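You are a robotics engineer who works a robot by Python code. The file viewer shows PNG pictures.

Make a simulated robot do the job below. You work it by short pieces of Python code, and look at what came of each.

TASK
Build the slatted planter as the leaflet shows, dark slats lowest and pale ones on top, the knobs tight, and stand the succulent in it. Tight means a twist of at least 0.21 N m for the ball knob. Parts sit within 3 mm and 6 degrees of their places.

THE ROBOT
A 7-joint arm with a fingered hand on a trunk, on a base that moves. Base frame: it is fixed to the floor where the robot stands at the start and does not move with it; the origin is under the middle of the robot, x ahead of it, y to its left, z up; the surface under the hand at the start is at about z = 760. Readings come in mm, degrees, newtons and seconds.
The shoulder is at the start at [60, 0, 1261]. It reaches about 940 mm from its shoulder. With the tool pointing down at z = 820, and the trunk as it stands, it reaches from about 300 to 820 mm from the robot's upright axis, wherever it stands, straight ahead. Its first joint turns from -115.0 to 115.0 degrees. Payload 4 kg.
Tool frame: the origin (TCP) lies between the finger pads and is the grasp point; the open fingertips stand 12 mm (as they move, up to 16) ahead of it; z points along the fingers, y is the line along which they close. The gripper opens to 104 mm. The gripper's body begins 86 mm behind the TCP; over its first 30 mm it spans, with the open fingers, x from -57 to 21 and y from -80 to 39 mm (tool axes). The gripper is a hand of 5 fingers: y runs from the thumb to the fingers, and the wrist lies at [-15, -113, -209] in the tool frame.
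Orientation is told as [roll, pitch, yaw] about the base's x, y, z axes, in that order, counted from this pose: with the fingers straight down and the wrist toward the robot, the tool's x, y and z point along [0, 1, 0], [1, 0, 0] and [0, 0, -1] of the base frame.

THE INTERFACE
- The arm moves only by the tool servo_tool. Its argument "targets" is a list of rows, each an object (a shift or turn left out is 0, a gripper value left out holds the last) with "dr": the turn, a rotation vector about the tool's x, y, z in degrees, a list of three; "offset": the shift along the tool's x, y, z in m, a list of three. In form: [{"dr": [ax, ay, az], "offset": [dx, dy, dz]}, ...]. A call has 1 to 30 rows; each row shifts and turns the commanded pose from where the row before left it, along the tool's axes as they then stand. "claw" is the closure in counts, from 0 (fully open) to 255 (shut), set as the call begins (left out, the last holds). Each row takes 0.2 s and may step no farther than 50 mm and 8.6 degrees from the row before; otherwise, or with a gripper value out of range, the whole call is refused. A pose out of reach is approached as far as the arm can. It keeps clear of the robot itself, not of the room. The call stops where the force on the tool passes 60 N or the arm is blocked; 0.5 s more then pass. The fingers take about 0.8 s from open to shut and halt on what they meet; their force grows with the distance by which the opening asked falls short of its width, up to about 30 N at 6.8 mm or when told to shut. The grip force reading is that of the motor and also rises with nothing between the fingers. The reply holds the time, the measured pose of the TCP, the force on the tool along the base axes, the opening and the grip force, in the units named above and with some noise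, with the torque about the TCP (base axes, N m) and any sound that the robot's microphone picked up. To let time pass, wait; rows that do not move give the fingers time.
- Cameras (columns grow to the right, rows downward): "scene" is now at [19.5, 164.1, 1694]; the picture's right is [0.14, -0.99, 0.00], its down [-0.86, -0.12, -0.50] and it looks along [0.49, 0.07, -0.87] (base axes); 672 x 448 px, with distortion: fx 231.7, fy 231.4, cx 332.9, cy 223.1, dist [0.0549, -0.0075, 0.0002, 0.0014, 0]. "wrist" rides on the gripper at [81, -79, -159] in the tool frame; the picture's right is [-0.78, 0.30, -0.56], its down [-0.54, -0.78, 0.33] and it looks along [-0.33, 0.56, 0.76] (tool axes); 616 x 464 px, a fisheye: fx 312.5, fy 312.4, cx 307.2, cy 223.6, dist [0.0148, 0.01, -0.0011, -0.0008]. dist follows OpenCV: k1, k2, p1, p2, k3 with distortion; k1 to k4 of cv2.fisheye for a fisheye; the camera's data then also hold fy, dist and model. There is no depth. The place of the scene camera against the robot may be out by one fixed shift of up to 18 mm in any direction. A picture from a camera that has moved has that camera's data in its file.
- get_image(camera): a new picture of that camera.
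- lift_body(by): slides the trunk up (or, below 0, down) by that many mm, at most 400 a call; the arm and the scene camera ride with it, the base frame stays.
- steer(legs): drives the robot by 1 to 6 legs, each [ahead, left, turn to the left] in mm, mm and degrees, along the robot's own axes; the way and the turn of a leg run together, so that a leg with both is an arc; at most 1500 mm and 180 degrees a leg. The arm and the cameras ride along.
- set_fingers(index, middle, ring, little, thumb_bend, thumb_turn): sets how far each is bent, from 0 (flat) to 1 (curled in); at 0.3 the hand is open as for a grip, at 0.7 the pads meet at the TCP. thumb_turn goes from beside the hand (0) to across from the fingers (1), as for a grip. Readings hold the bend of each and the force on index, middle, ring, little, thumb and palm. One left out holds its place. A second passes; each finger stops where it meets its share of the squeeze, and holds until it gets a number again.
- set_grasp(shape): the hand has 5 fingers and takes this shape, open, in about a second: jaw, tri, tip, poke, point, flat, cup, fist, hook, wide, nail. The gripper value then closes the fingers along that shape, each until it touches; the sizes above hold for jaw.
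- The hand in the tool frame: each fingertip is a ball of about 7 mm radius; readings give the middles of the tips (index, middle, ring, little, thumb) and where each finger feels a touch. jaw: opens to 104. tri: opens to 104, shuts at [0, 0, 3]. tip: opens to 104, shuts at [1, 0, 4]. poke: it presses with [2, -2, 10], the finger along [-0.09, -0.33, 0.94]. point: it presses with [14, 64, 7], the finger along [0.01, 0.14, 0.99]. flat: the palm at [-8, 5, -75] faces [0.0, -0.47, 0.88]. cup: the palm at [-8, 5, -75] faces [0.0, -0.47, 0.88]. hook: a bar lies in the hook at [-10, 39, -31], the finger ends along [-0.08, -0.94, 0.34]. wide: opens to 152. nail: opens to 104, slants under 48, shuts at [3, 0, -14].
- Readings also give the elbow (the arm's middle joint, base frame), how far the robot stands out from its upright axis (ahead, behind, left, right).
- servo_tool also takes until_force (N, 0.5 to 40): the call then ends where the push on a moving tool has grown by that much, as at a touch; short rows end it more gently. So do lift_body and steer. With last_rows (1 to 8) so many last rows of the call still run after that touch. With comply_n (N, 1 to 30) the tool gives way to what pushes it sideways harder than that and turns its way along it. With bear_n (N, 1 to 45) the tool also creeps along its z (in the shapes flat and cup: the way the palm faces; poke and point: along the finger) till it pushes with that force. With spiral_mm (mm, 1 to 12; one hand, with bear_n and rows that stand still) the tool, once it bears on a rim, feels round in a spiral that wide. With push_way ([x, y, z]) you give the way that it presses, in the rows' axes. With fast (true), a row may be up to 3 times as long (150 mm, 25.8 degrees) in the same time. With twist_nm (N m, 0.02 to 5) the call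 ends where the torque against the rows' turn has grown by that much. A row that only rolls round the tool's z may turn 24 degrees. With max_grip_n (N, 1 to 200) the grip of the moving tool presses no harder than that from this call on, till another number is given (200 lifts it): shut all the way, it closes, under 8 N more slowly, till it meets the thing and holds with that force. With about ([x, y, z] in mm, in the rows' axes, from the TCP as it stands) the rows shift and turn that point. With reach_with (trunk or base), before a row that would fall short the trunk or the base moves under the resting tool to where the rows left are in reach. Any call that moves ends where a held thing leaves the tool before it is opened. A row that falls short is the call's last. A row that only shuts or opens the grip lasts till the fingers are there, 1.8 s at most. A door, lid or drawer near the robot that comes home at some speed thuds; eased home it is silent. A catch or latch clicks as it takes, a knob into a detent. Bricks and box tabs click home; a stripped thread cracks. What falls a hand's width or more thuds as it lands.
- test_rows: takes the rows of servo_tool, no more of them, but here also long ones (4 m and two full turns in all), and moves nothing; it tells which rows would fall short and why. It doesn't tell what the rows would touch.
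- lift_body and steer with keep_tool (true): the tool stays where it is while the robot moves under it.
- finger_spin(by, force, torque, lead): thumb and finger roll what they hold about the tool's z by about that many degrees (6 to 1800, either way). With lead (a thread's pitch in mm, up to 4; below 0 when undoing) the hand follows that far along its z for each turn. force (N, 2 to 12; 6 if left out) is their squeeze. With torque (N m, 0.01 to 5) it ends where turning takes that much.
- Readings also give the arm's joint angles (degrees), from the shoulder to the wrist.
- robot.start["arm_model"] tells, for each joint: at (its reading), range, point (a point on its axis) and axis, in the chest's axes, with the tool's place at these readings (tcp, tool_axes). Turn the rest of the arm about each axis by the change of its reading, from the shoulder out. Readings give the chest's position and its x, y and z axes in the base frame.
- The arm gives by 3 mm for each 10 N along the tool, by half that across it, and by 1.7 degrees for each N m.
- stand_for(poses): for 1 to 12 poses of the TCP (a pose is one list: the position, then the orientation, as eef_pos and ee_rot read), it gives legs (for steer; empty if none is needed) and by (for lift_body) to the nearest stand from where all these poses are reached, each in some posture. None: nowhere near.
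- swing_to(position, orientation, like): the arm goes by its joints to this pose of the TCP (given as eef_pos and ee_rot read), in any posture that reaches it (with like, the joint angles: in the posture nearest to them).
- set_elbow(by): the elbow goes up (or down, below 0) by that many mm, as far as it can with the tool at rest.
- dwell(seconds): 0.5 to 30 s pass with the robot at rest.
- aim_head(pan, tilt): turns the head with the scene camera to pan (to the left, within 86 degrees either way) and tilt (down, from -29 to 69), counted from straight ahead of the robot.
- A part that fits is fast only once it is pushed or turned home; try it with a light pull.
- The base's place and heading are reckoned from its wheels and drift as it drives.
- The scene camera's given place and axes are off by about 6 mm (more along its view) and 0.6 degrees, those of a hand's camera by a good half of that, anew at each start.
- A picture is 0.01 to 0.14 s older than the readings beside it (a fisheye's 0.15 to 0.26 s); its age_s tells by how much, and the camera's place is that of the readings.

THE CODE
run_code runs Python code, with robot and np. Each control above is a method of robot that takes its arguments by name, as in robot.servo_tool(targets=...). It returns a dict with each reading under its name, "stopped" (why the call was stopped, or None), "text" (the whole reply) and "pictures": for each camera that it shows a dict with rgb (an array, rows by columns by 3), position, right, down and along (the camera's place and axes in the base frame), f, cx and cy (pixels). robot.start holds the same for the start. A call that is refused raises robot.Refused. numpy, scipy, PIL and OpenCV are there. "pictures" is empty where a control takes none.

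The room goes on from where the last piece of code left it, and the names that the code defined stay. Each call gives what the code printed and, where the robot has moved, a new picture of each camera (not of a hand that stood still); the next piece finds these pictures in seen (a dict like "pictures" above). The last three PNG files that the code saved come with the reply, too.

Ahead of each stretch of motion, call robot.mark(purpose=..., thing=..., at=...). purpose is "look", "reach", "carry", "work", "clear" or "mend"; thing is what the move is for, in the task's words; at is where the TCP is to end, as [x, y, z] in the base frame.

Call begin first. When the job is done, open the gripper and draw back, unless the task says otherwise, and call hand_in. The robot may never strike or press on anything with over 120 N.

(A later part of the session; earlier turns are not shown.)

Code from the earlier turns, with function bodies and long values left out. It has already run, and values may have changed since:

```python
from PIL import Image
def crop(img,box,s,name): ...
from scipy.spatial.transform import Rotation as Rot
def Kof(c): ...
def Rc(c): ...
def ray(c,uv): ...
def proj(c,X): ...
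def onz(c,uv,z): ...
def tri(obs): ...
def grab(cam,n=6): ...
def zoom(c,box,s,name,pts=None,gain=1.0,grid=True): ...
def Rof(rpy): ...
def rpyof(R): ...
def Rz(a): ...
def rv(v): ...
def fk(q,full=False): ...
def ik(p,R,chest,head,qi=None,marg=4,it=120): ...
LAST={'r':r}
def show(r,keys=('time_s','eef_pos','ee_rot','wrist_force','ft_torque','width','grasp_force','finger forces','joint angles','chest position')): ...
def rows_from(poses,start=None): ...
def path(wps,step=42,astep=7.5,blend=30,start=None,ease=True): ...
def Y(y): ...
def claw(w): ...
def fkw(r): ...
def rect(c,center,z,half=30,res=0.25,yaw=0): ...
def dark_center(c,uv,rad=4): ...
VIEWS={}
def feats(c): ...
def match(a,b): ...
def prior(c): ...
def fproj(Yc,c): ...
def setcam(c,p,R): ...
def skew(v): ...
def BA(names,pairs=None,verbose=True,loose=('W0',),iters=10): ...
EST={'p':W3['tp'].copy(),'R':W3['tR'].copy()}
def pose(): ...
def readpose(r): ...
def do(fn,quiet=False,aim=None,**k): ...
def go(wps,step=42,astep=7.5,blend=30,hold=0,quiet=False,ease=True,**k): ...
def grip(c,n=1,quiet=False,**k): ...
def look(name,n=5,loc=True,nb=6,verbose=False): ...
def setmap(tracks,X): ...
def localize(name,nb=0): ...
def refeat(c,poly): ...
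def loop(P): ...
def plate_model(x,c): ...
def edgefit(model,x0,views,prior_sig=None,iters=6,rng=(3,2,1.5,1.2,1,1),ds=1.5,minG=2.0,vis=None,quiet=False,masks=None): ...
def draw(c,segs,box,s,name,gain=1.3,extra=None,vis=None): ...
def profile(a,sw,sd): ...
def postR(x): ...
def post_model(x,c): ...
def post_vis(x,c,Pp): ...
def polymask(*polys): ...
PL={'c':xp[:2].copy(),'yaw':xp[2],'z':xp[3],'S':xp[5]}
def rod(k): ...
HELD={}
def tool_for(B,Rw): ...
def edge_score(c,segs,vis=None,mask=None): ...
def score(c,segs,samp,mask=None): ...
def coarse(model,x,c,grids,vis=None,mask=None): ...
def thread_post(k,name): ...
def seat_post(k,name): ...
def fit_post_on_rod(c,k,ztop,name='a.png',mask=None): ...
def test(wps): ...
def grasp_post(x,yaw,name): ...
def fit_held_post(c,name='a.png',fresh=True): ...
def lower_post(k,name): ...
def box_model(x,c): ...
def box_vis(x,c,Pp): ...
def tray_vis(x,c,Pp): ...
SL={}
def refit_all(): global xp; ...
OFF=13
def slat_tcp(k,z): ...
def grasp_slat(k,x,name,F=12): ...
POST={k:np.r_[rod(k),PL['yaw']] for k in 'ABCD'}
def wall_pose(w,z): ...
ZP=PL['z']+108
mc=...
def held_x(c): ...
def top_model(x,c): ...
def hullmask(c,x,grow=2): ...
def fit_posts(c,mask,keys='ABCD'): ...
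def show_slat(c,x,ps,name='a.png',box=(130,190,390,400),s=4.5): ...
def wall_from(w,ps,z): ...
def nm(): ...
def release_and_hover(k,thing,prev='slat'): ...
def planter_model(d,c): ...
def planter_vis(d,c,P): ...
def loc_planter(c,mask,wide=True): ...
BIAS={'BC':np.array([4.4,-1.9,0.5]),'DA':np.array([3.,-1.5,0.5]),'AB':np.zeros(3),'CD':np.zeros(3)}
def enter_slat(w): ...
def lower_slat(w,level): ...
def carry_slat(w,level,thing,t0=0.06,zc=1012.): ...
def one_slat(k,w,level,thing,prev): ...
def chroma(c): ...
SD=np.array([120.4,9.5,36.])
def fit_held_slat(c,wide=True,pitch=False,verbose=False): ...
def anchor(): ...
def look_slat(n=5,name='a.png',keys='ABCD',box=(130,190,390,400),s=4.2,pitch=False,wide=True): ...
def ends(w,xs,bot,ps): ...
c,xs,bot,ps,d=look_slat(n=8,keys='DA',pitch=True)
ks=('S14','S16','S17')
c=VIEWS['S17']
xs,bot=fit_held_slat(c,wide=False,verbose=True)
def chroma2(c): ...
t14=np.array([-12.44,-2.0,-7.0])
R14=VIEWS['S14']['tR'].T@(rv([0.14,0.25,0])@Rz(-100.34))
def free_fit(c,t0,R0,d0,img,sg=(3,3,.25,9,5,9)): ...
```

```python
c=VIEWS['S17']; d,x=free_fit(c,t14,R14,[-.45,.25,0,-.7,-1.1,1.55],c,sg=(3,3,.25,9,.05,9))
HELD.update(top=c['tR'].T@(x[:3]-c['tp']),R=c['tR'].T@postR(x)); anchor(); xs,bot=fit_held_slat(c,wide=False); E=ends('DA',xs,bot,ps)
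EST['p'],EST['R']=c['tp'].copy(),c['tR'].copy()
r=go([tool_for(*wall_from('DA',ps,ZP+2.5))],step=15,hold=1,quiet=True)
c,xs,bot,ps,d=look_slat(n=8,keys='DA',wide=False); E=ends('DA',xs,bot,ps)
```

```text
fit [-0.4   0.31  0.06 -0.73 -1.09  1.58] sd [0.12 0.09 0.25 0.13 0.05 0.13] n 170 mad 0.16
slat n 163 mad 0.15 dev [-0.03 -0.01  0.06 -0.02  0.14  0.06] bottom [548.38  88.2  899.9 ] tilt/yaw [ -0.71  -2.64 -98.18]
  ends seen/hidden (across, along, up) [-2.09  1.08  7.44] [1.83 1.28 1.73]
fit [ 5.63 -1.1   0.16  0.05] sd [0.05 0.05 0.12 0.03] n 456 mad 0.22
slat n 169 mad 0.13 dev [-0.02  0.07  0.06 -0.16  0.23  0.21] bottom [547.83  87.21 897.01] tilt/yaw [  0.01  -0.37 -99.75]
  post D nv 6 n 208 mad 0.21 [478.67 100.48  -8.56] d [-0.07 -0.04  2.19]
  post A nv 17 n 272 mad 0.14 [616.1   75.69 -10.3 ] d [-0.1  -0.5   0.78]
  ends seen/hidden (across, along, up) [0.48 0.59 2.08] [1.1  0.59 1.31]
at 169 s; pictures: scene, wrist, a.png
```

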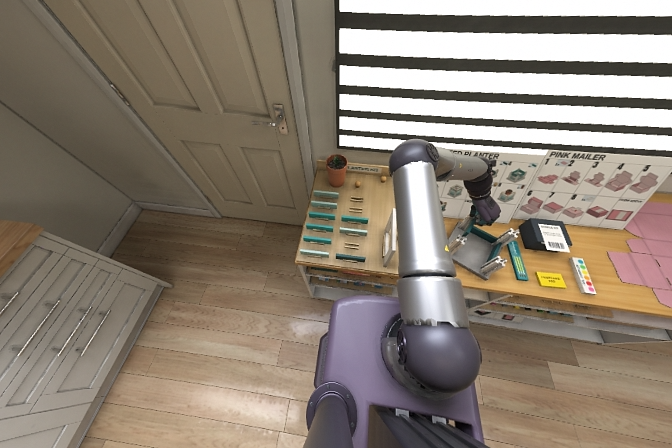

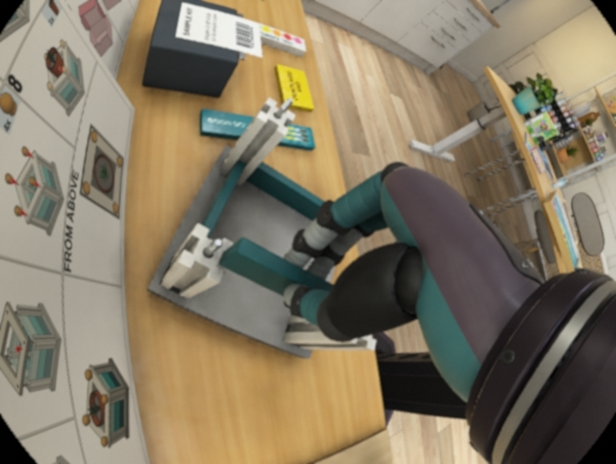

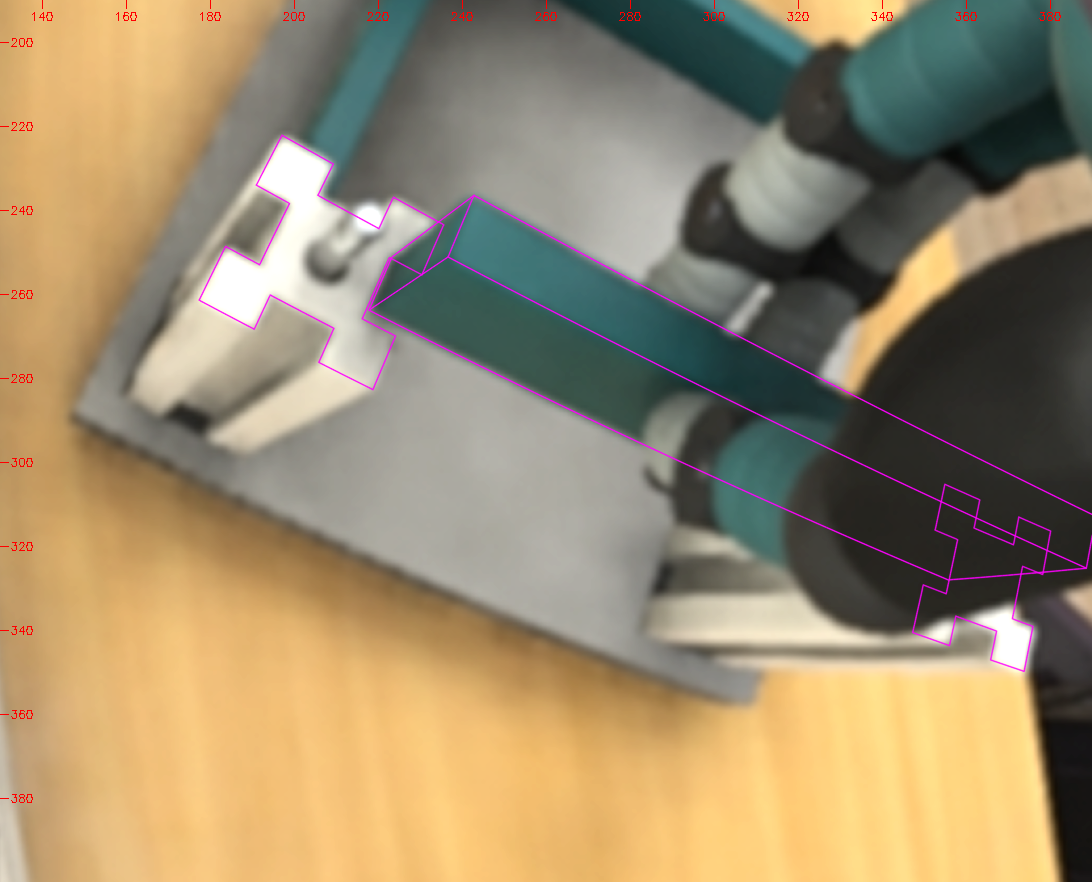

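```python
def dip(w,ps,depth=7):
    B,Rw=wall_from(w,ps,ZP+1.5); B=B+0.1*Rw[:,1]; q,R=tool_for(B,Rw); p0=pose()[0]; q[2]=min(q[2],p0[2])
    rows=rows_from([(q,R),(q,R)]+[(q+[0,0,-(1.5+depth)*t],R) for t in (0.33,0.67,1)])
    r=do(robot.servo_tool,aim=(q+[0,0,-(1.5+depth)],R),targets=rows,until_force=2.5)
    sv=dict(HELD); c=look(nm(),n=4,loc=False)
    d,x=free_fit(c,HELD['t0'],HELD['R0'],HELD['d'],chroma2(c)); print('pitch change',round(d[4]+1.95,1))
    return r,d[4]+1.95,c
r,dp,c=dip('DA',ps); zoom(c,(150,190,400,380),4,'a.png',gain=1.2)
```

```text
stopped: None | time_s 170.8 | eef_pos [564.4, 83.9, 918.7] | ee_rot [0.4, 2.3, -103.7] | wrist_force [-1.0, 0.3, 1.8] | ft_torque [-0.02, -0.02, 0.0] | width 5.3 | grasp_force 11.5 | finger forces [7.1, 4.4, 0.0, 0.1, 11.0, 0.1] | joint angles [-6.0, 82.3, -52.6, 68.6, 25.0, 53.2, 93.1] | chest position [-45.7, 193.2, 1264.8]
   + ['touch: [[9.7, 2.5, 4.1], [-8.8, 3.8, 3.7], -, -, [0.1, -7.2, 2.1]]', "joints allow a turn about the tool's z of: [80.0, -270.0]"]
fit [-0.24  0.11  0.13 -1.36  0.58 -0.71] sd [0.12 0.1  0.24 0.13 0.28 0.17] n 169 mad 0.2
pitch change 2.5
at 171 s; pictures: scene, wrist, a.png
```

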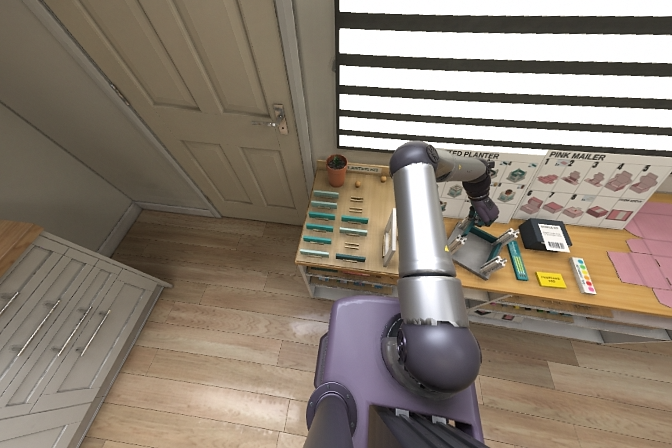

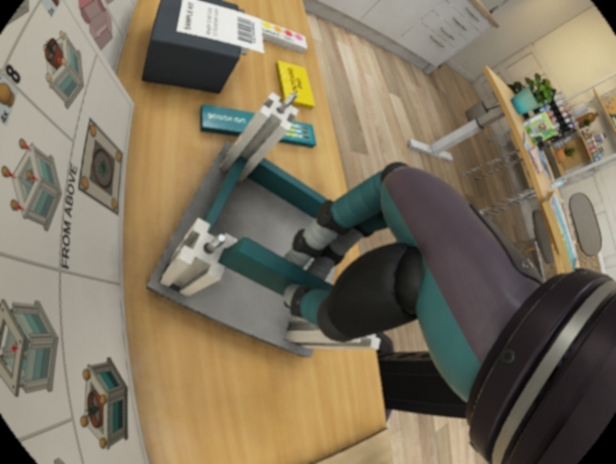

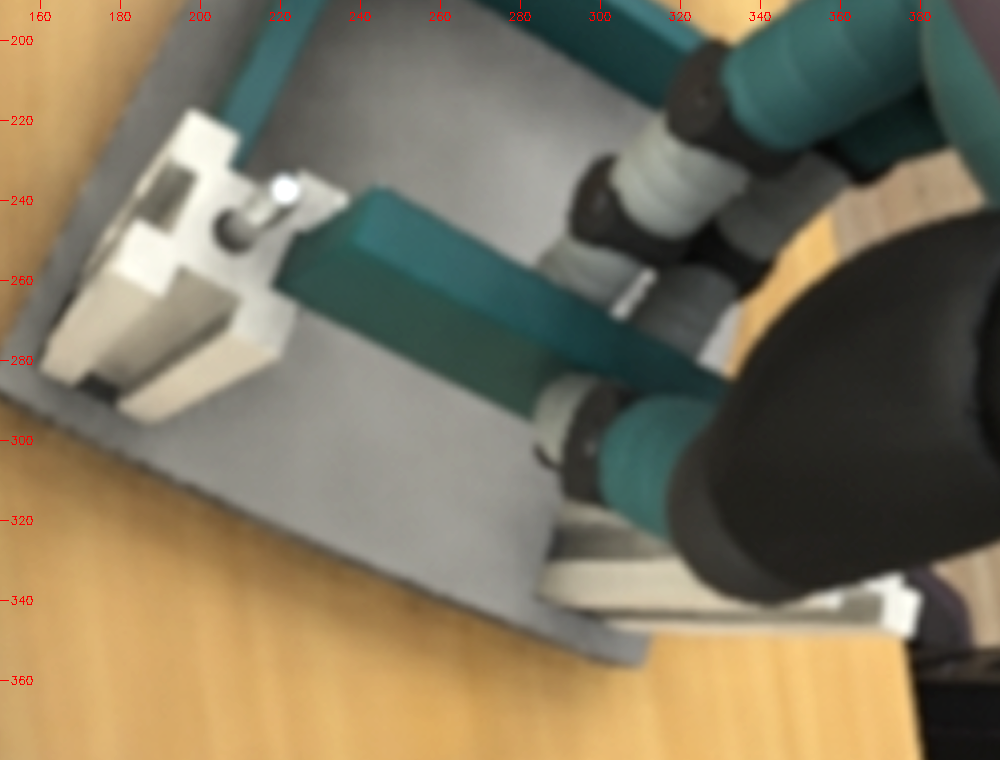

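```python
r=do(robot.dwell,seconds=0.5)
c=look(nm(),n=8,loc=False); d=loc_planter(c,mc*hullmask(c,held_x(c))); 
dd,xs=free_fit(c,HELD['t0'],HELD['R0'],HELD['d']+[0,0,0,0,2,0],c); bot=xs[:3]-36*postR(xs)[:,2]; ps=fit_posts(c,mc*hullmask(c,xs),'DA'); E=ends('DA',xs,bot,ps)
show_slat(c,xs,ps,box=(185,210,275,290),s=10); zoom(c,(185,210,275,290),10,'b.png',gain=1.1)
```

```text
stopped: None | time_s 171.3 | eef_pos [564.5, 84.1, 918.5] | ee_rot [0.4, 2.3, -103.7] | wrist_force [-3.0, 0.4, 1.4] | ft_torque [-0.01, -0.02, 0.0] | width 5.3 | grasp_force 12.0 | finger forces [7.1, 4.6, 0.0, 0.1, 11.0, 0.0] | joint angles [-6.0, 82.3, -52.6, 68.6, 25.0, 53.2, 93.2] | chest position [-45.9, 193.2, 1264.7]
   + ['mean force: [-1.99, -0.59, 1.89]', 'touch: [[8.9, 3.5, 4.2], [-8.9, 3.9, 3.6], -, -, [0.2, -7.9, 2.4]]']
fit [ 6.05 -0.75 -0.57 -0.11] sd [0.05 0.05 0.11 0.03] n 431 mad 0.18
fit [-0.01 -0.04  0.08 -0.46  3.75 -0.05] sd [0.12 0.09 0.25 0.14 0.28 0.17] n 169 mad 0.12
  post D nv 4 n 170 mad 0.18 [477.14 100.74  -9.76] d [-1.61  0.22  0.99]
  post A nv 15 n 291 mad 0.17 [616.38  76.13 -10.1 ] d [ 0.19 -0.06  0.99]
  ends seen/hidden (across, along, up) [-0.08  0.87 -2.31] [ 0.05  1.08 -9.41]
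at 171 s; pictures: scene, wrist, a.png, b.png
```

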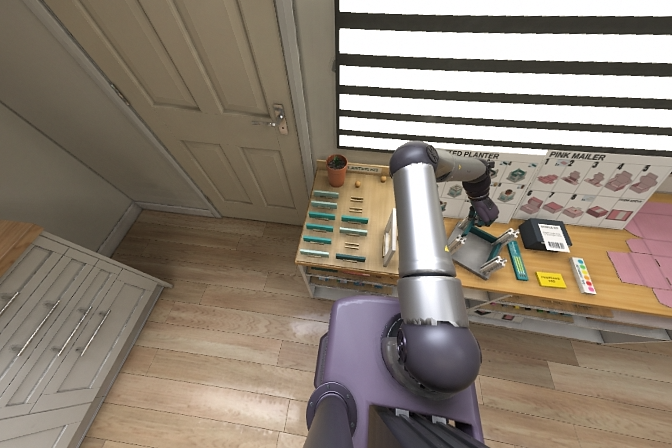

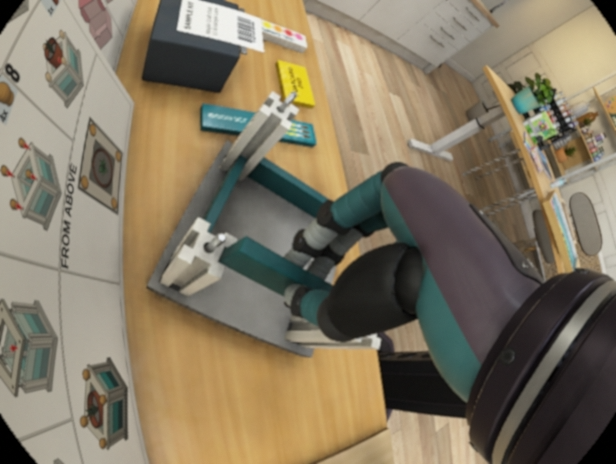

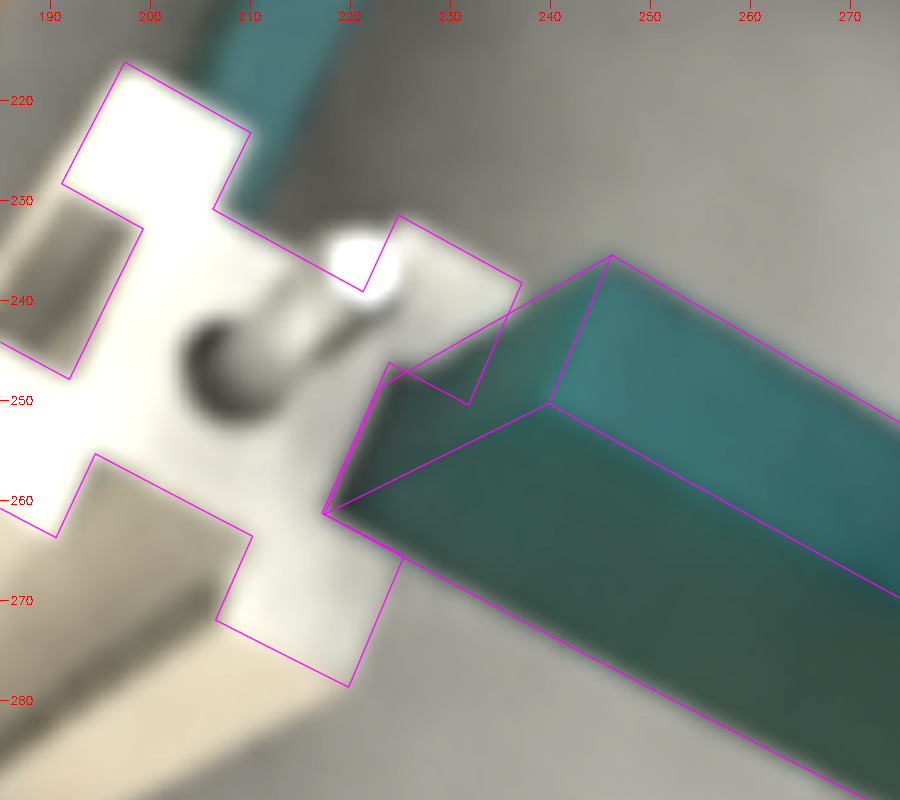

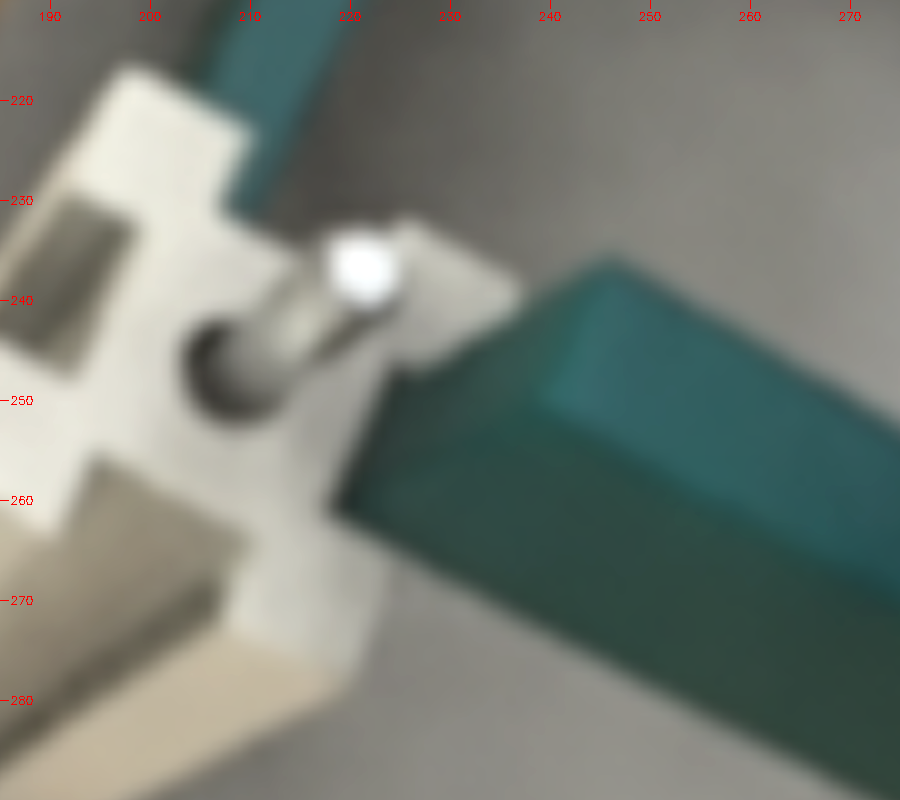

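```python
p,R=pose(); sh=R@[-1.7,0.6,0]
rows=rows_from([(p+sh,R),(p+sh,R),(p+sh+[0,0,-2],R),(p+sh+[0,0,-4],R),(p+sh+[0,0,-4],R),(p+sh+[0,0,-4],R)])
r=do(robot.servo_tool,aim=(p+sh+[0,0,-4],R),targets=rows)
c=look(nm(),n=6,loc=False); d=loc_planter(c,mc*hullmask(c,held_x(c))); 
dd,xs=free_fit(c,HELD['t0'],HELD['R0'],HELD['d']+[0,0,0,0,-1,0],chroma2(c)); bot=xs[:3]-36*postR(xs)[:,2]; ps=fit_posts(c,mc*hullmask(c,xs),'DA'); E=ends('DA',xs,bot,ps)
zoom(c,(185,210,275,290),10,'b.png',gain=1.1)
```

```text
stopped: None | time_s 172.6 | eef_pos [562.2, 83.4, 912.6] | ee_rot [0.4, 2.3, -103.6] | wrist_force [0.2, 0.0, -0.1] | ft_torque [0.02, 0.03, 0.0] | width 4.9 | grasp_force 11.4 | finger forces [6.3, 4.8, 0.0, 0.0, 11.0, 0.0] | joint angles [-6.0, 82.7, -52.3, 68.6, 25.1, 52.7, 93.3] | chest position [-45.2, 193.2, 1264.7]
   + ['mean force: [-0.18, -0.62, -0.39]', 'touch: [[8.6, 3.3, 4.1], [-10.2, 4.1, 4.2], -, -, [-0.1, -6.7, 2.6]]', "joints allow a turn about the tool's z of: [80.0, -110.0]"]
fit [ 5.61 -0.46 -0.33  0.09] sd [0.05 0.05 0.11 0.03] n 462 mad 0.22
fit [-0.41 -0.08  0.14 -1.68 -2.29 -1.69] sd [0.12 0.1  0.24 0.13 0.32 0.19] n 165 mad 0.19
  post D nv 4 n 186 mad 0.18 [478.42 101.06  -8.72] d [-0.33  0.54  2.02]
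  post A nv 15 n 311 mad 0.15 [616.05  75.96 -10.57] d [-0.15 -0.23  0.52]
  ends seen/hidden (across, along, up) [  1.76  -2.59 -12.7 ] [-1.54 -2.42 -7.21]
at 173 s; pictures: scene, wrist, b.png
```

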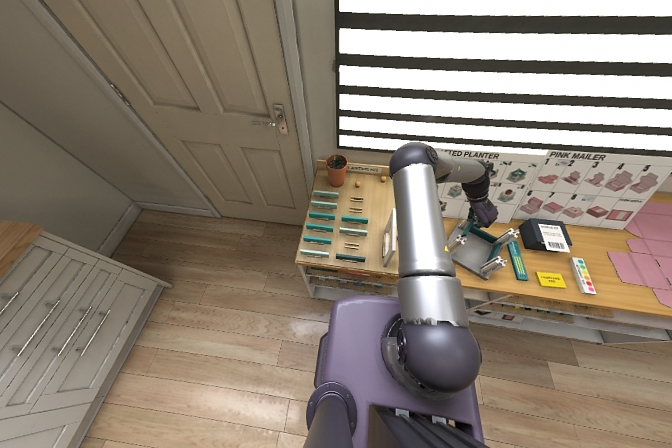

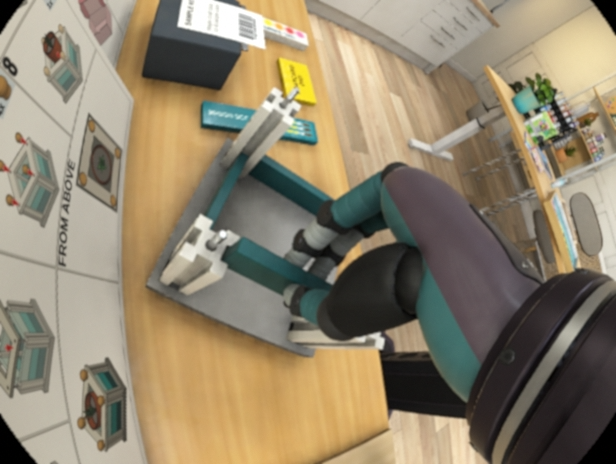

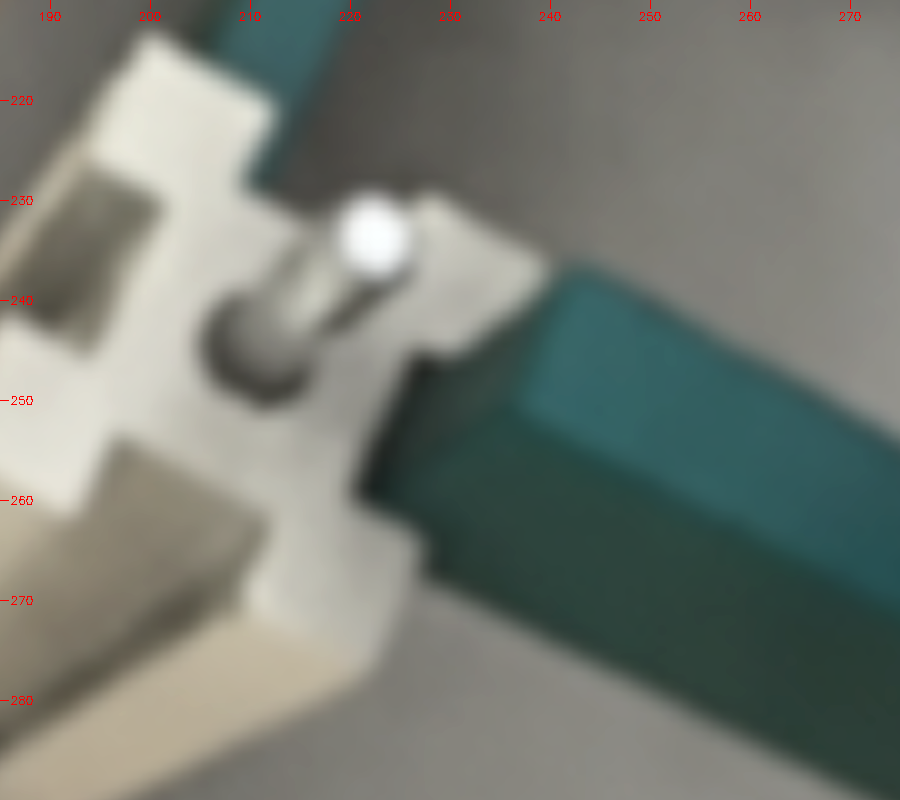

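```python
robot.mark(purpose="carry",thing="dark slat",at=tool_for(*wall_pose('DA',PL['z']))[0].round(1).tolist())
def lower_slat(w,level,shift=0):
    zb=PL['z']+36*level
    p,R=pose(); dz=zb-4.5-(p+R@HELD['b'])[2]; s=R@[shift,0,0]
    r=go([(p+s+[0,0,-8],R),(p+s+[0,0,dz],R)],step=8,blend=2,ease=False,until_force=5)
    c=look(nm(),n=3,loc=False); zz=(c['tp']+c['tR']@HELD['b'])[2]-BIAS[w][2]; print('rest z wanted',round(zb,1),'is',zz.round(1))
    return r,zz-zb
BIAS['DA']=np.array([5.7,-0.9,-0.2])
r,e=lower_slat('DA',0,shift=0.8)
```

```text
stopped: None | time_s 177.2 | eef_pos [564.8, 83.2, 812.8] | ee_rot [0.4, 2.3, -103.6] | wrist_force [-0.8, -0.5, 4.2] | ft_torque [-0.01, 0.01, 0.0] | width 5.0 | grasp_force 11.7 | finger forces [6.5, 5.5, 0.0, 0.1, 11.9, 0.1] | joint angles [-2.4, 94.8, -49.7, 58.3, 26.4, 50.2, 99.6] | chest position [-45.9, 193.3, 1264.8]
   + ['touch: [[9.0, 3.5, 4.3], [-10.3, 4.3, 3.5], -, -, [-0.4, -7.1, 2.9]]', "joints allow a turn about the tool's z of: [50.0, -220.0]"]
rest z wanted 787.3 is 785.0
at 177 s; pictures: scene, wrist
```

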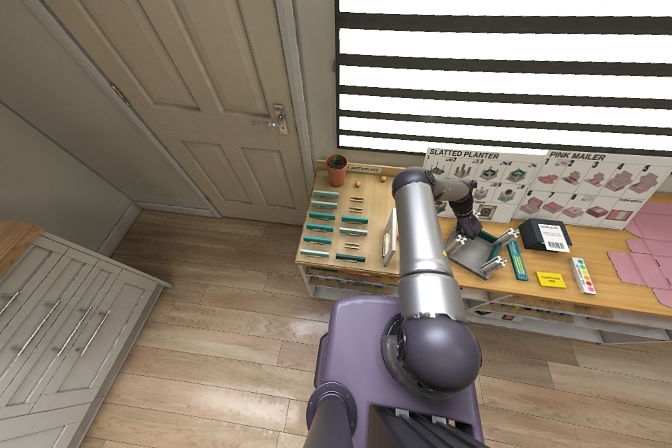

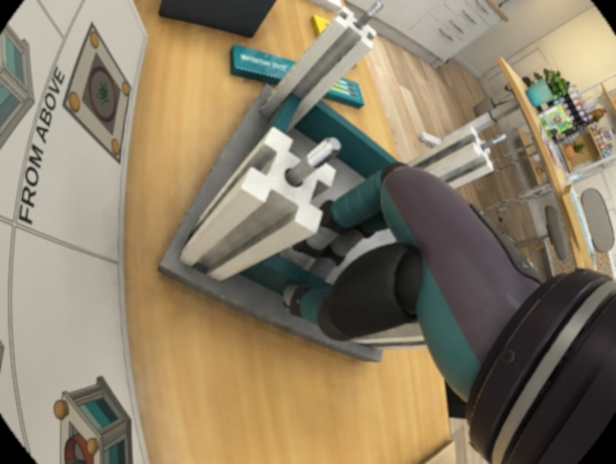

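```python
def slat_pose(w,ps,along,z,tilt):
    B,Rw=wall_from(w,ps,ZP+z); return tool_for(B+along*Rw[:,1],Rw@rv([-tilt,0,0]))
def enter_slat(w):
    go([slat_pose(w,{},-1.0,7.0,3)],step=15,hold=1,quiet=True)
    c,xs,bot,ps,d=look_slat(n=6,keys=w,wide=False); ps={k:v for k,v in ps.items() if np.linalg.norm(v[:2]-POST[k][:2])<1.0}
    E=ends(w,xs,bot,ps); ref=free_fit(c,HELD['t0'],HELD['R0'],HELD['d'],chroma2(c))[0][4]
    if np.abs(E[:,:2]-[0,-1]).max()>3.5 or HELD['n']<90: return None,None
    if np.abs(E[:,0]).max()>1.6:
        go([slat_pose(w,ps,-1.0,5.5,3)],hold=1,quiet=True)
        c,xs,bot,ps,d=look_slat(n=6,keys=w,wide=False); ps={k:v for k,v in ps.items() if np.linalg.norm(v[:2]-POST[k][:2])<1.0}; E=ends(w,xs,bot,ps)
    seq=[(-1.1,4.8,3),(-1.1,2.5,3),(-1.1,-0.3,3),(0.2,-0.5,3),(0.9,-1,2.6),(0.9,-3,1.5),(0.9,-6,0.4),(0.1,-10,0),(0,-14,0)]
    P=[slat_pose(w,ps,*s) for s in seq]
    r=do(robot.servo_tool,aim=P[-1],targets=rows_from(P)+[{'offset':[0,0,0]}]*2,until_force=4)
    c=look(nm(),n=4,loc=False); dp=free_fit(c,HELD['t0'],HELD['R0'],HELD['d'],chroma2(c))[0][4]-ref; print('pitch change',round(dp,1))
    zoom(c,(150,190,400,380),4,'b.png',gain=1.2)
    return r,dp
def one_slat(k,w,level,thing,prev):
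    x=release_and_hover(k,thing,prev)
    r=grasp_slat(k,x,nm()); anchor()
    assert 2<r['width']<12
    r,ps=carry_slat(w,level,thing)
    assert HELD['n']>90
    r,dp=enter_slat(w)
    if r is not None and r['stopped'] is None and abs(dp)<2.0: return lower_slat(w,level)
    print('NOT LOWERED'); return r,None
for k in SL: SL[k][6:9]=[120.2,9.3,35.6]
r,e=one_slat('R5','CD',0,'dark slat','dark slat')
```

```text
stopped: None | time_s 185.9 | eef_pos [260.2, 463.3, 836.7] | ee_rot [-0.2, 0.0, 18.4] | wrist_force [0.3, -0.1, 0.2] | ft_torque [-0.02, 0.03, 0.01] | width 30.6 | grasp_force 0.1 | finger forces [0.0, 0.0, 0.0, 0.1, 0.1, 0.0] | joint angles [-67.1, 77.5, -27.4, 123.4, 11.1, -36.6, 55.4] | chest position [-47.9, 194.0, 1266.5]
   + ["joints allow a turn about the tool's z of: [200.0, -150.0]"]
S23 n 73 inl 60 tcp [259.85 461.71 837.6 ] [-0.37 -0.01 18.29] corr [-0.14 -0.4   0.57 -0.02 -0.05  0.02]
fit [264.1  450.08 807.45   0.33  -0.03  18.72 120.2    9.29  35.58] sd [0.15 0.1  0.29 0.26 0.09 0.14 0.1  0.04 0.1 ] n 160 mad 0.09
stored [263.56 450.63 807.5 ]
colour of top [38 68 73]
S24 n 53 inl 44 tcp [261.29 464.06 800.35] [ 0.11  0.12 18.74] corr [ 0.26 -0.05  0.37 -0.01 -0.01 -0.01]
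slat top in tool [-14.05  -1.94  -7.05]
stopped: None | time_s 189.5 | eef_pos [259.5, 464.7, 799.6] | ee_rot [0.1, 0.0, 18.8] | wrist_force [1.1, 1.7, 0.6] | ft_torque [0.03, -0.03, 0.03] | width 6.6 | grasp_force 11.2 | finger forces [5.2, 6.7, 0.0, 0.0, 10.5, 0.0] | joint angles [-67.0, 84.0, -26.1, 118.8, 12.7, -38.2, 56.8] | chest position [-48.9, 195.1, 1265.9]
   + ['mean force: [0.79, 0.36, 0.27]', 'touch: [[8.4, 3.6, 3.8], [-9.4, 4.6, 4.7], -, -, [0.1, -6.4, 2.1]]', "joints allow a turn about the tool's z of: [200.0, -90.0]"]
[[7.5, 8.8, 3.8], [-8.4, 9.5, 3.9], [-24.5, -6.5, -61.3], [-35.9, -6.0, -67.5], [0.3, -11.2, 1.2]]
S25 n 255 inl 219 tcp [469.79  45.15 949.85] [  0.4    0.37 -10.08] corr [-0.22  0.21  0.77  0.01  0.02 -0.01]
fit [-0.06  0.53  0.13 -0.07] sd [0.05 0.05 0.12 0.03] n 462 mad 0.13
slat n 165 mad 0.07 dev [-1.49 -0.43  0.09 -1.8   0.44 -2.36] bottom [466.03  30.83 920.67] tilt/yaw [  0.44  -1.66 -12.3 ]
  post A nv 20 n 331 mad 0.34 [616.36  75.73 -11.79] d [ 0.17 -0.46 -0.7 ]
  post C nv 8 n 283 mad 0.17 [454.28 -36.71  -7.66] d [0.02 0.46 2.54]
  post D nv 18 n 260 mad 0.12 [478.66 100.67 -10.04] d [-0.09  0.15  0.71]
S26 n 212 inl 179 tcp [471.23  45.86 930.98] [-3.35  1.85 -7.9 ] corr [-0.55 -0.01  1.28 -0.07 -0.02  0.06]
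fit [-0.32  0.56  0.95 -0.02] sd [0.05 0.05 0.1  0.03] n 481 mad 0.17
slat n 159 mad 0.1 dev [-1.5  -0.53  0.09 -1.71  0.27 -2.5 ] bottom [467.2   29.53 902.05] tilt/yaw [ -3.16   0.45 -10.18]
  post C nv 9 n 260 mad 0.16 [454.37 -36.8   -7.27] d [0.11 0.38 2.93]
  post D nv 18 n 327 mad 0.16 [478.8  100.44 -10.06] d [ 0.06 -0.08  0.69]
  ends seen/hidden (across, along, up) [ 1.1  -2.24  3.39] [ 0.9  -2.06 10.09]
fit [-1.58 -0.51  0.15 -2.71  1.07 -2.05] sd [0.14 0.1  0.24 0.17 0.28 0.2 ] n 165 mad 0.2
stopped: None | time_s 197.0 | eef_pos [471.4, 46.8, 910.9] | ee_rot [-0.2, 1.8, -7.9] | wrist_force [2.4, -2.1, 1.9] | ft_torque [0.03, -0.06, -0.04] | width 4.0 | grasp_force 11.7 | finger forces [6.5, 5.9, 0.0, 0.1, 10.4, 0.1] | joint angles [11.1, 66.8, -39.2, 107.4, -48.3, -40.9, 61.2] | chest position [-46.4, 192.4, 1264.5]
   + ['mean force: [1.61, -2.6, 2.01]', 'touch: [[8.9, 4.1, 4.1], [-7.8, 4.0, 5.0], -, -, [0.6, -5.9, 2.4]]', "joints allow a turn about the tool's z of: [210.0, -330.0]"]
fit [-0.91  0.41  0.09 -1.75  7.27  0.58] sd [0.19 0.13 0.25 0.42 0.4  0.34] n 68 mad 0.46
pitch change 6.2
NOT LOWERED
at 197 s; pictures: scene, wrist, a.png, b.png
```

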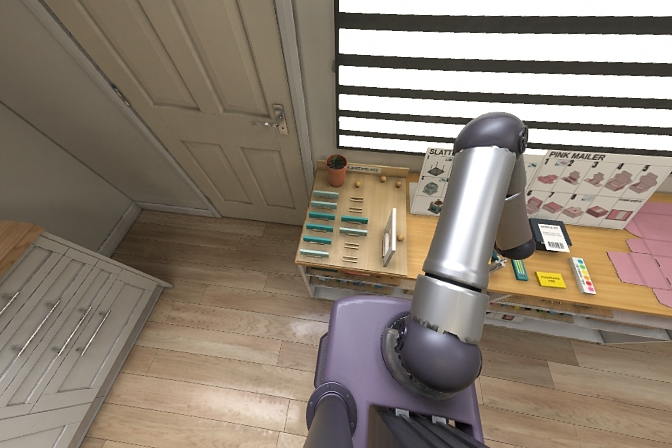

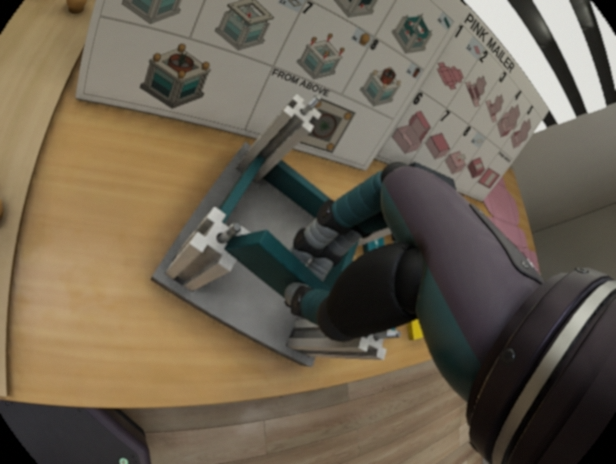

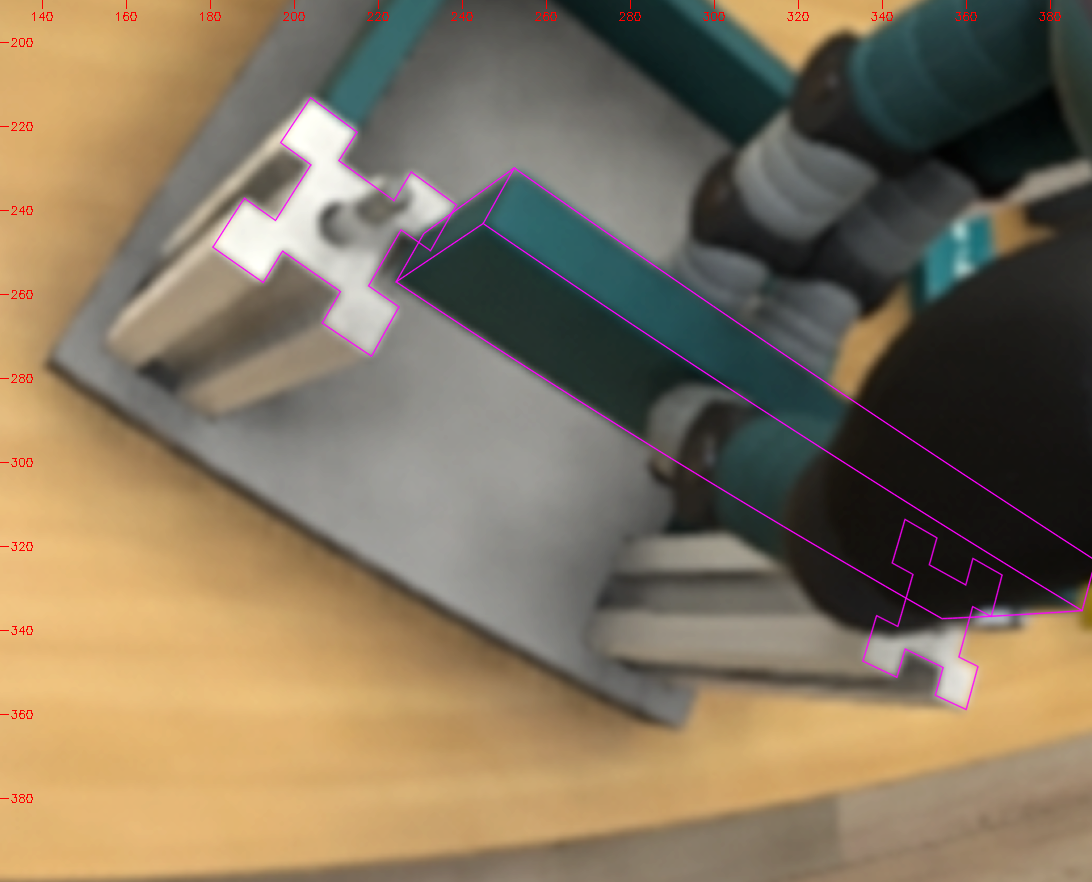

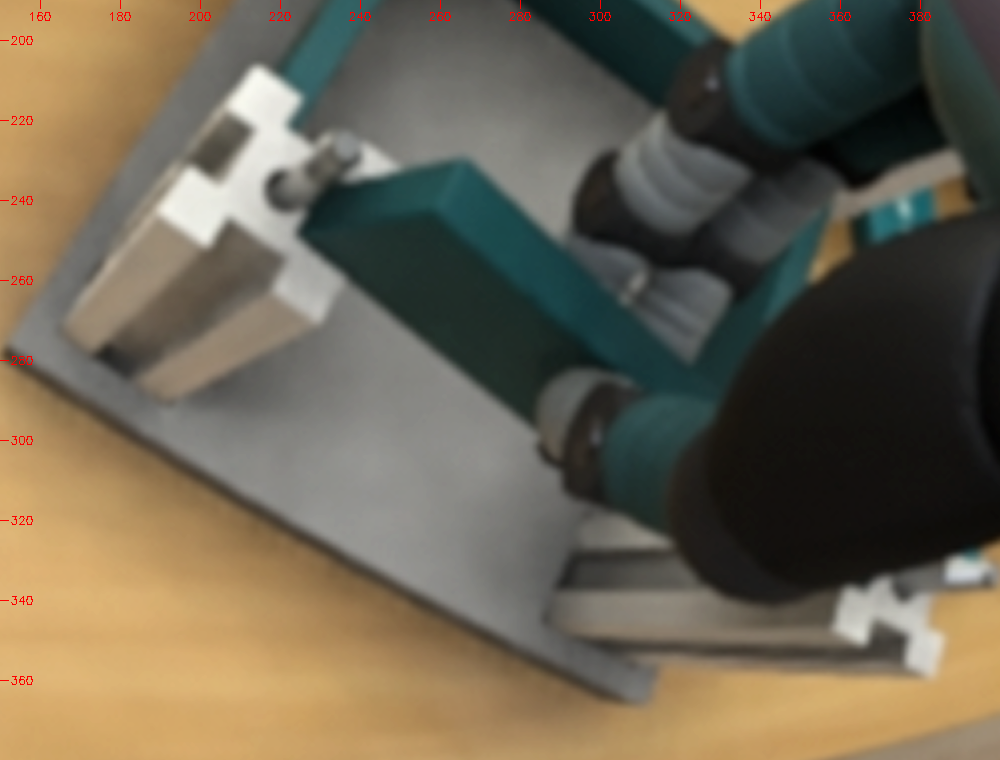

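```python
c=VIEWS['S27']; c26=VIEWS['S26']
aim=slat_pose('CD',{},0,-14,0)
m=mc*polymask([(222,245),(265,226),(330,285),(284,300)])
d=loc_planter(c,m); print('aim',aim[0],rpyof(aim[1]),'is',c['tp'],rpyof(c['tR']),'before',c26['tp'],rpyof(c26['tR']))
sv=dict(HELD)
dd,xs=free_fit(c,HELD['t0'],HELD['R0'],coarse(lambda d,c:box_model(np.array([*(c['tp']+c['tR']@(HELD['t0']+HELD['R0']@(np.array([0,OFF,-11.])+d[:3]-rv([d[4],0,0])@Rz(d[5])@[0,OFF,-11.]))),*(lambda Rw:(lambda yw:[*np.degrees(Rot.from_matrix(Rw@Rz(yw).T).as_rotvec())[:2],yw])(np.degrees(np.arctan2(Rw[1,0],Rw[0,0]))))(c['tR']@HELD['R0']@rv([d[4],0,0])@Rz(d[5])),*SD]),c),[-1.5,0,0,-1.7,16,-2.5],chroma(c),[(1,np.arange(-3,3.1,1)),(4,np.arange(-6,6.1,1)),(5,np.arange(-3,3.1,1))],None,mc),c,sg=(3,3,1,9,5,9))
bot=xs[:3]-36*postR(xs)[:,2]; ps=fit_posts(c,mc*hullmask(c,xs),'CD'); E=ends('CD',xs,bot,ps); show_slat(c,xs,ps,name='b.png')
robot.mark(purpose="mend",thing="dark slat",at=(pose()[0]+[0,0,26]).round(1).tolist())
p,R=pose(); r=go([(p+[0,0,28],R)],step=8,hold=1)
c=look(nm(),n=8); zoom(c,(150,190,400,380),4,'a.png',gain=1.2)
```

```text
fit [ 0.4   0.7   0.23 -0.08] sd [0.05 0.05 0.09 0.03] n 493 mad 0.28
aim [470.6   45.85 910.15] [-0.15  1.84 -7.68] is [470.58  45.87 910.32] [-0.24  1.81 -7.84] before [471.54  45.27 930.03] [-3.35  1.85 -7.88]
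fit [-2.05 -0.25 -0.37 -2.66 15.03 -1.93] sd [0.42 0.16 0.75 0.22 0.36 0.23] n 167 mad 0.1
  post C nv 8 n 256 mad 0.21 [454.12 -36.92  -7.41] d [-0.14  0.25  2.79]
  post D nv 15 n 282 mad 0.17 [478.47 100.73 -10.93] d [-0.28  0.21 -0.18]
  ends seen/hidden (across, along, up) [-0.02  4.87 -1.48] [ -0.34   8.81 -32.02]
stopped: None | time_s 198.6 | eef_pos [469.6, 46.5, 937.8] | ee_rot [-0.3, 1.9, -7.7] | wrist_force [0.2, -0.2, 0.6] | ft_torque [0.0, -0.03, -0.03] | width 3.5 | grasp_force 12.2 | finger forces [5.0, 5.9, 0.1, 0.0, 11.2, 0.0] | joint angles [10.8, 62.0, -39.9, 109.3, -52.9, -39.3, 63.2] | chest position [-46.6, 192.7, 1264.5]
   + ['touch: [[9.1, 3.9, 5.4], [-8.3, 4.6, 3.8], -, -, [-0.1, -5.5, 2.8]]', "joints allow a turn about the tool's z of: [210.0, -330.0]"]
S28 n 248 inl 209 tcp [469.57  47.29 937.22] [-0.33  1.9  -7.87] corr [ 0.27  0.17 -0.47  0.02  0.   -0.  ]
at 199 s; pictures: scene, wrist, b.png, a.png
```

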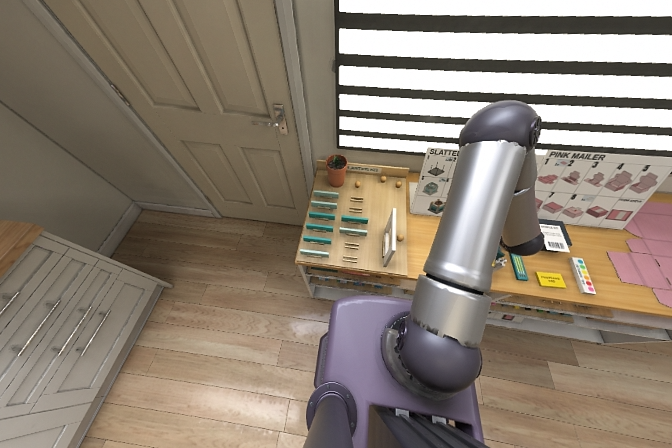

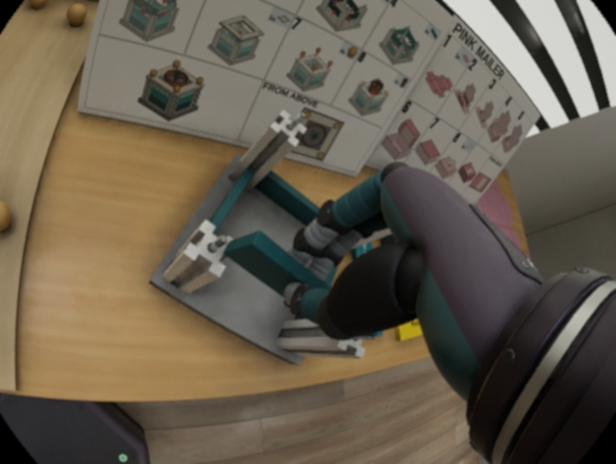

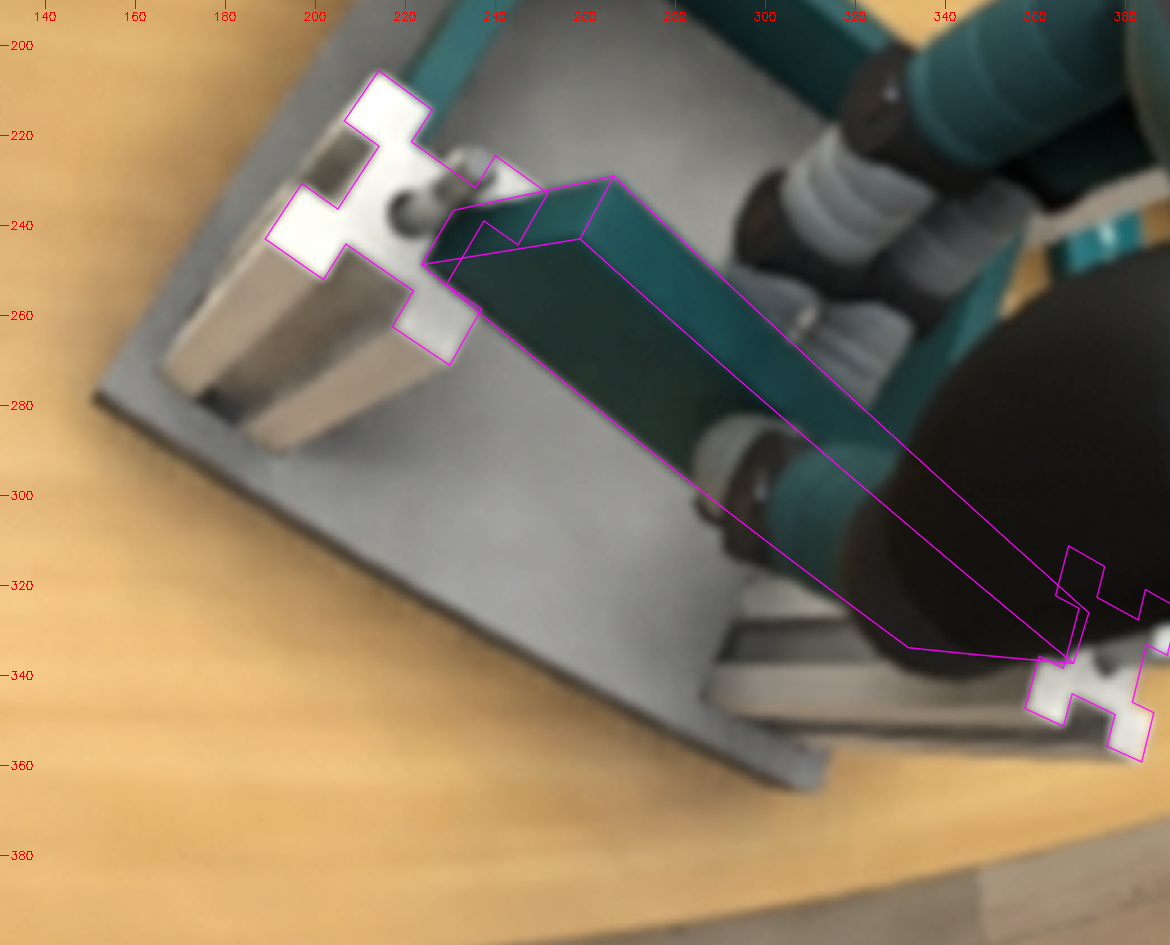

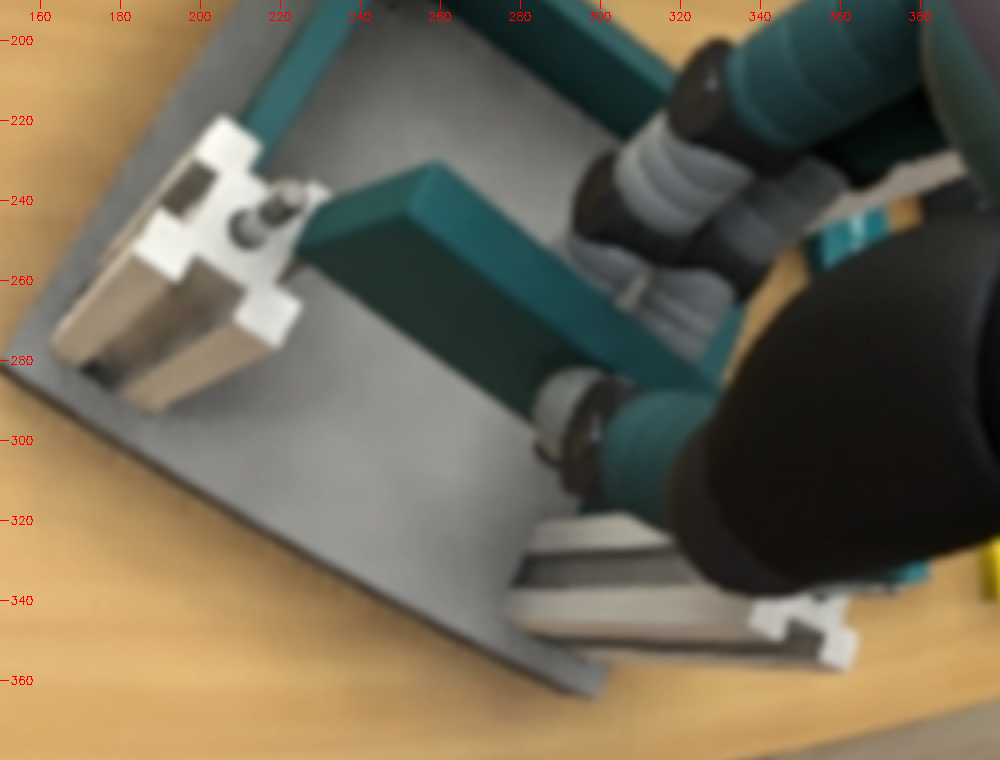

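```python
c=VIEWS['S28']; HELD.update(sv)
m=mc*polymask([(220,248),(260,226),(330,285),(284,300)]); d=loc_planter(c,m)
dd,xs=free_fit(c,HELD['t0'],HELD['R0'],[-1.7,-0.3,0,-2.3,9.5,-2.3],c,sg=(3,3,.4,9,5,9)); dd,xs=free_fit(c,HELD['t0'],HELD['R0'],dd,c,sg=(3,3,.4,9,5,9)); d2,_=free_fit(c,HELD['t0'],HELD['R0'],dd,chroma2(c))
bot=xs[:3]-36*postR(xs)[:,2]; ps=fit_posts(c,mc*hullmask(c,xs),'CD'); E=ends('CD',xs,bot,ps); show_slat(c,xs,ps,name='b.png',box=(185,205,335,305),s=7)
for k in ('S25','S26'): free_fit(VIEWS[k],HELD['t0'],HELD['R0'],HELD['d'],VIEWS[k],sg=(3,3,3,9,5,9))
```

```text
fit [-0.58  0.41  1.11 -0.  ] sd [0.05 0.05 0.1  0.03] n 470 mad 0.09
fit [-2.27 -0.12 -0.05 -2.17  8.53 -2.12] sd [0.21 0.1  0.37 0.14 0.26 0.17] n 177 mad 0.09
fit [-2.25 -0.13 -0.08 -2.16  8.53 -2.12] sd [0.21 0.1  0.37 0.14 0.26 0.17] n 177 mad 0.09
fit [-2.32 -0.45 -0.12 -3.09  9.11 -1.68] sd [0.15 0.09 0.24 0.16 0.28 0.19] n 166 mad 0.16
  post C nv 8 n 274 mad 0.16 [454.49 -36.85  -7.84] d [0.24 0.33 2.36]
  post D nv 17 n 266 mad 0.16 [478.76 100.56 -10.38] d [0.02 0.04 0.36]
  ends seen/hidden (across, along, up) [-1.38  4.13 18.7 ] [-1.57  5.33  1.75]
fit [-1.75 -0.33  0.57 -2.    1.52 -1.87] sd [0.48 0.2  0.95 0.2  0.27 0.18] n 169 mad 0.06
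fit [-1.97 -0.37  1.03 -1.99  1.33 -2.02] sd [0.49 0.2  0.97 0.21 0.33 0.21] n 173 mad 0.1
at 199 s; pictures: b.png
```

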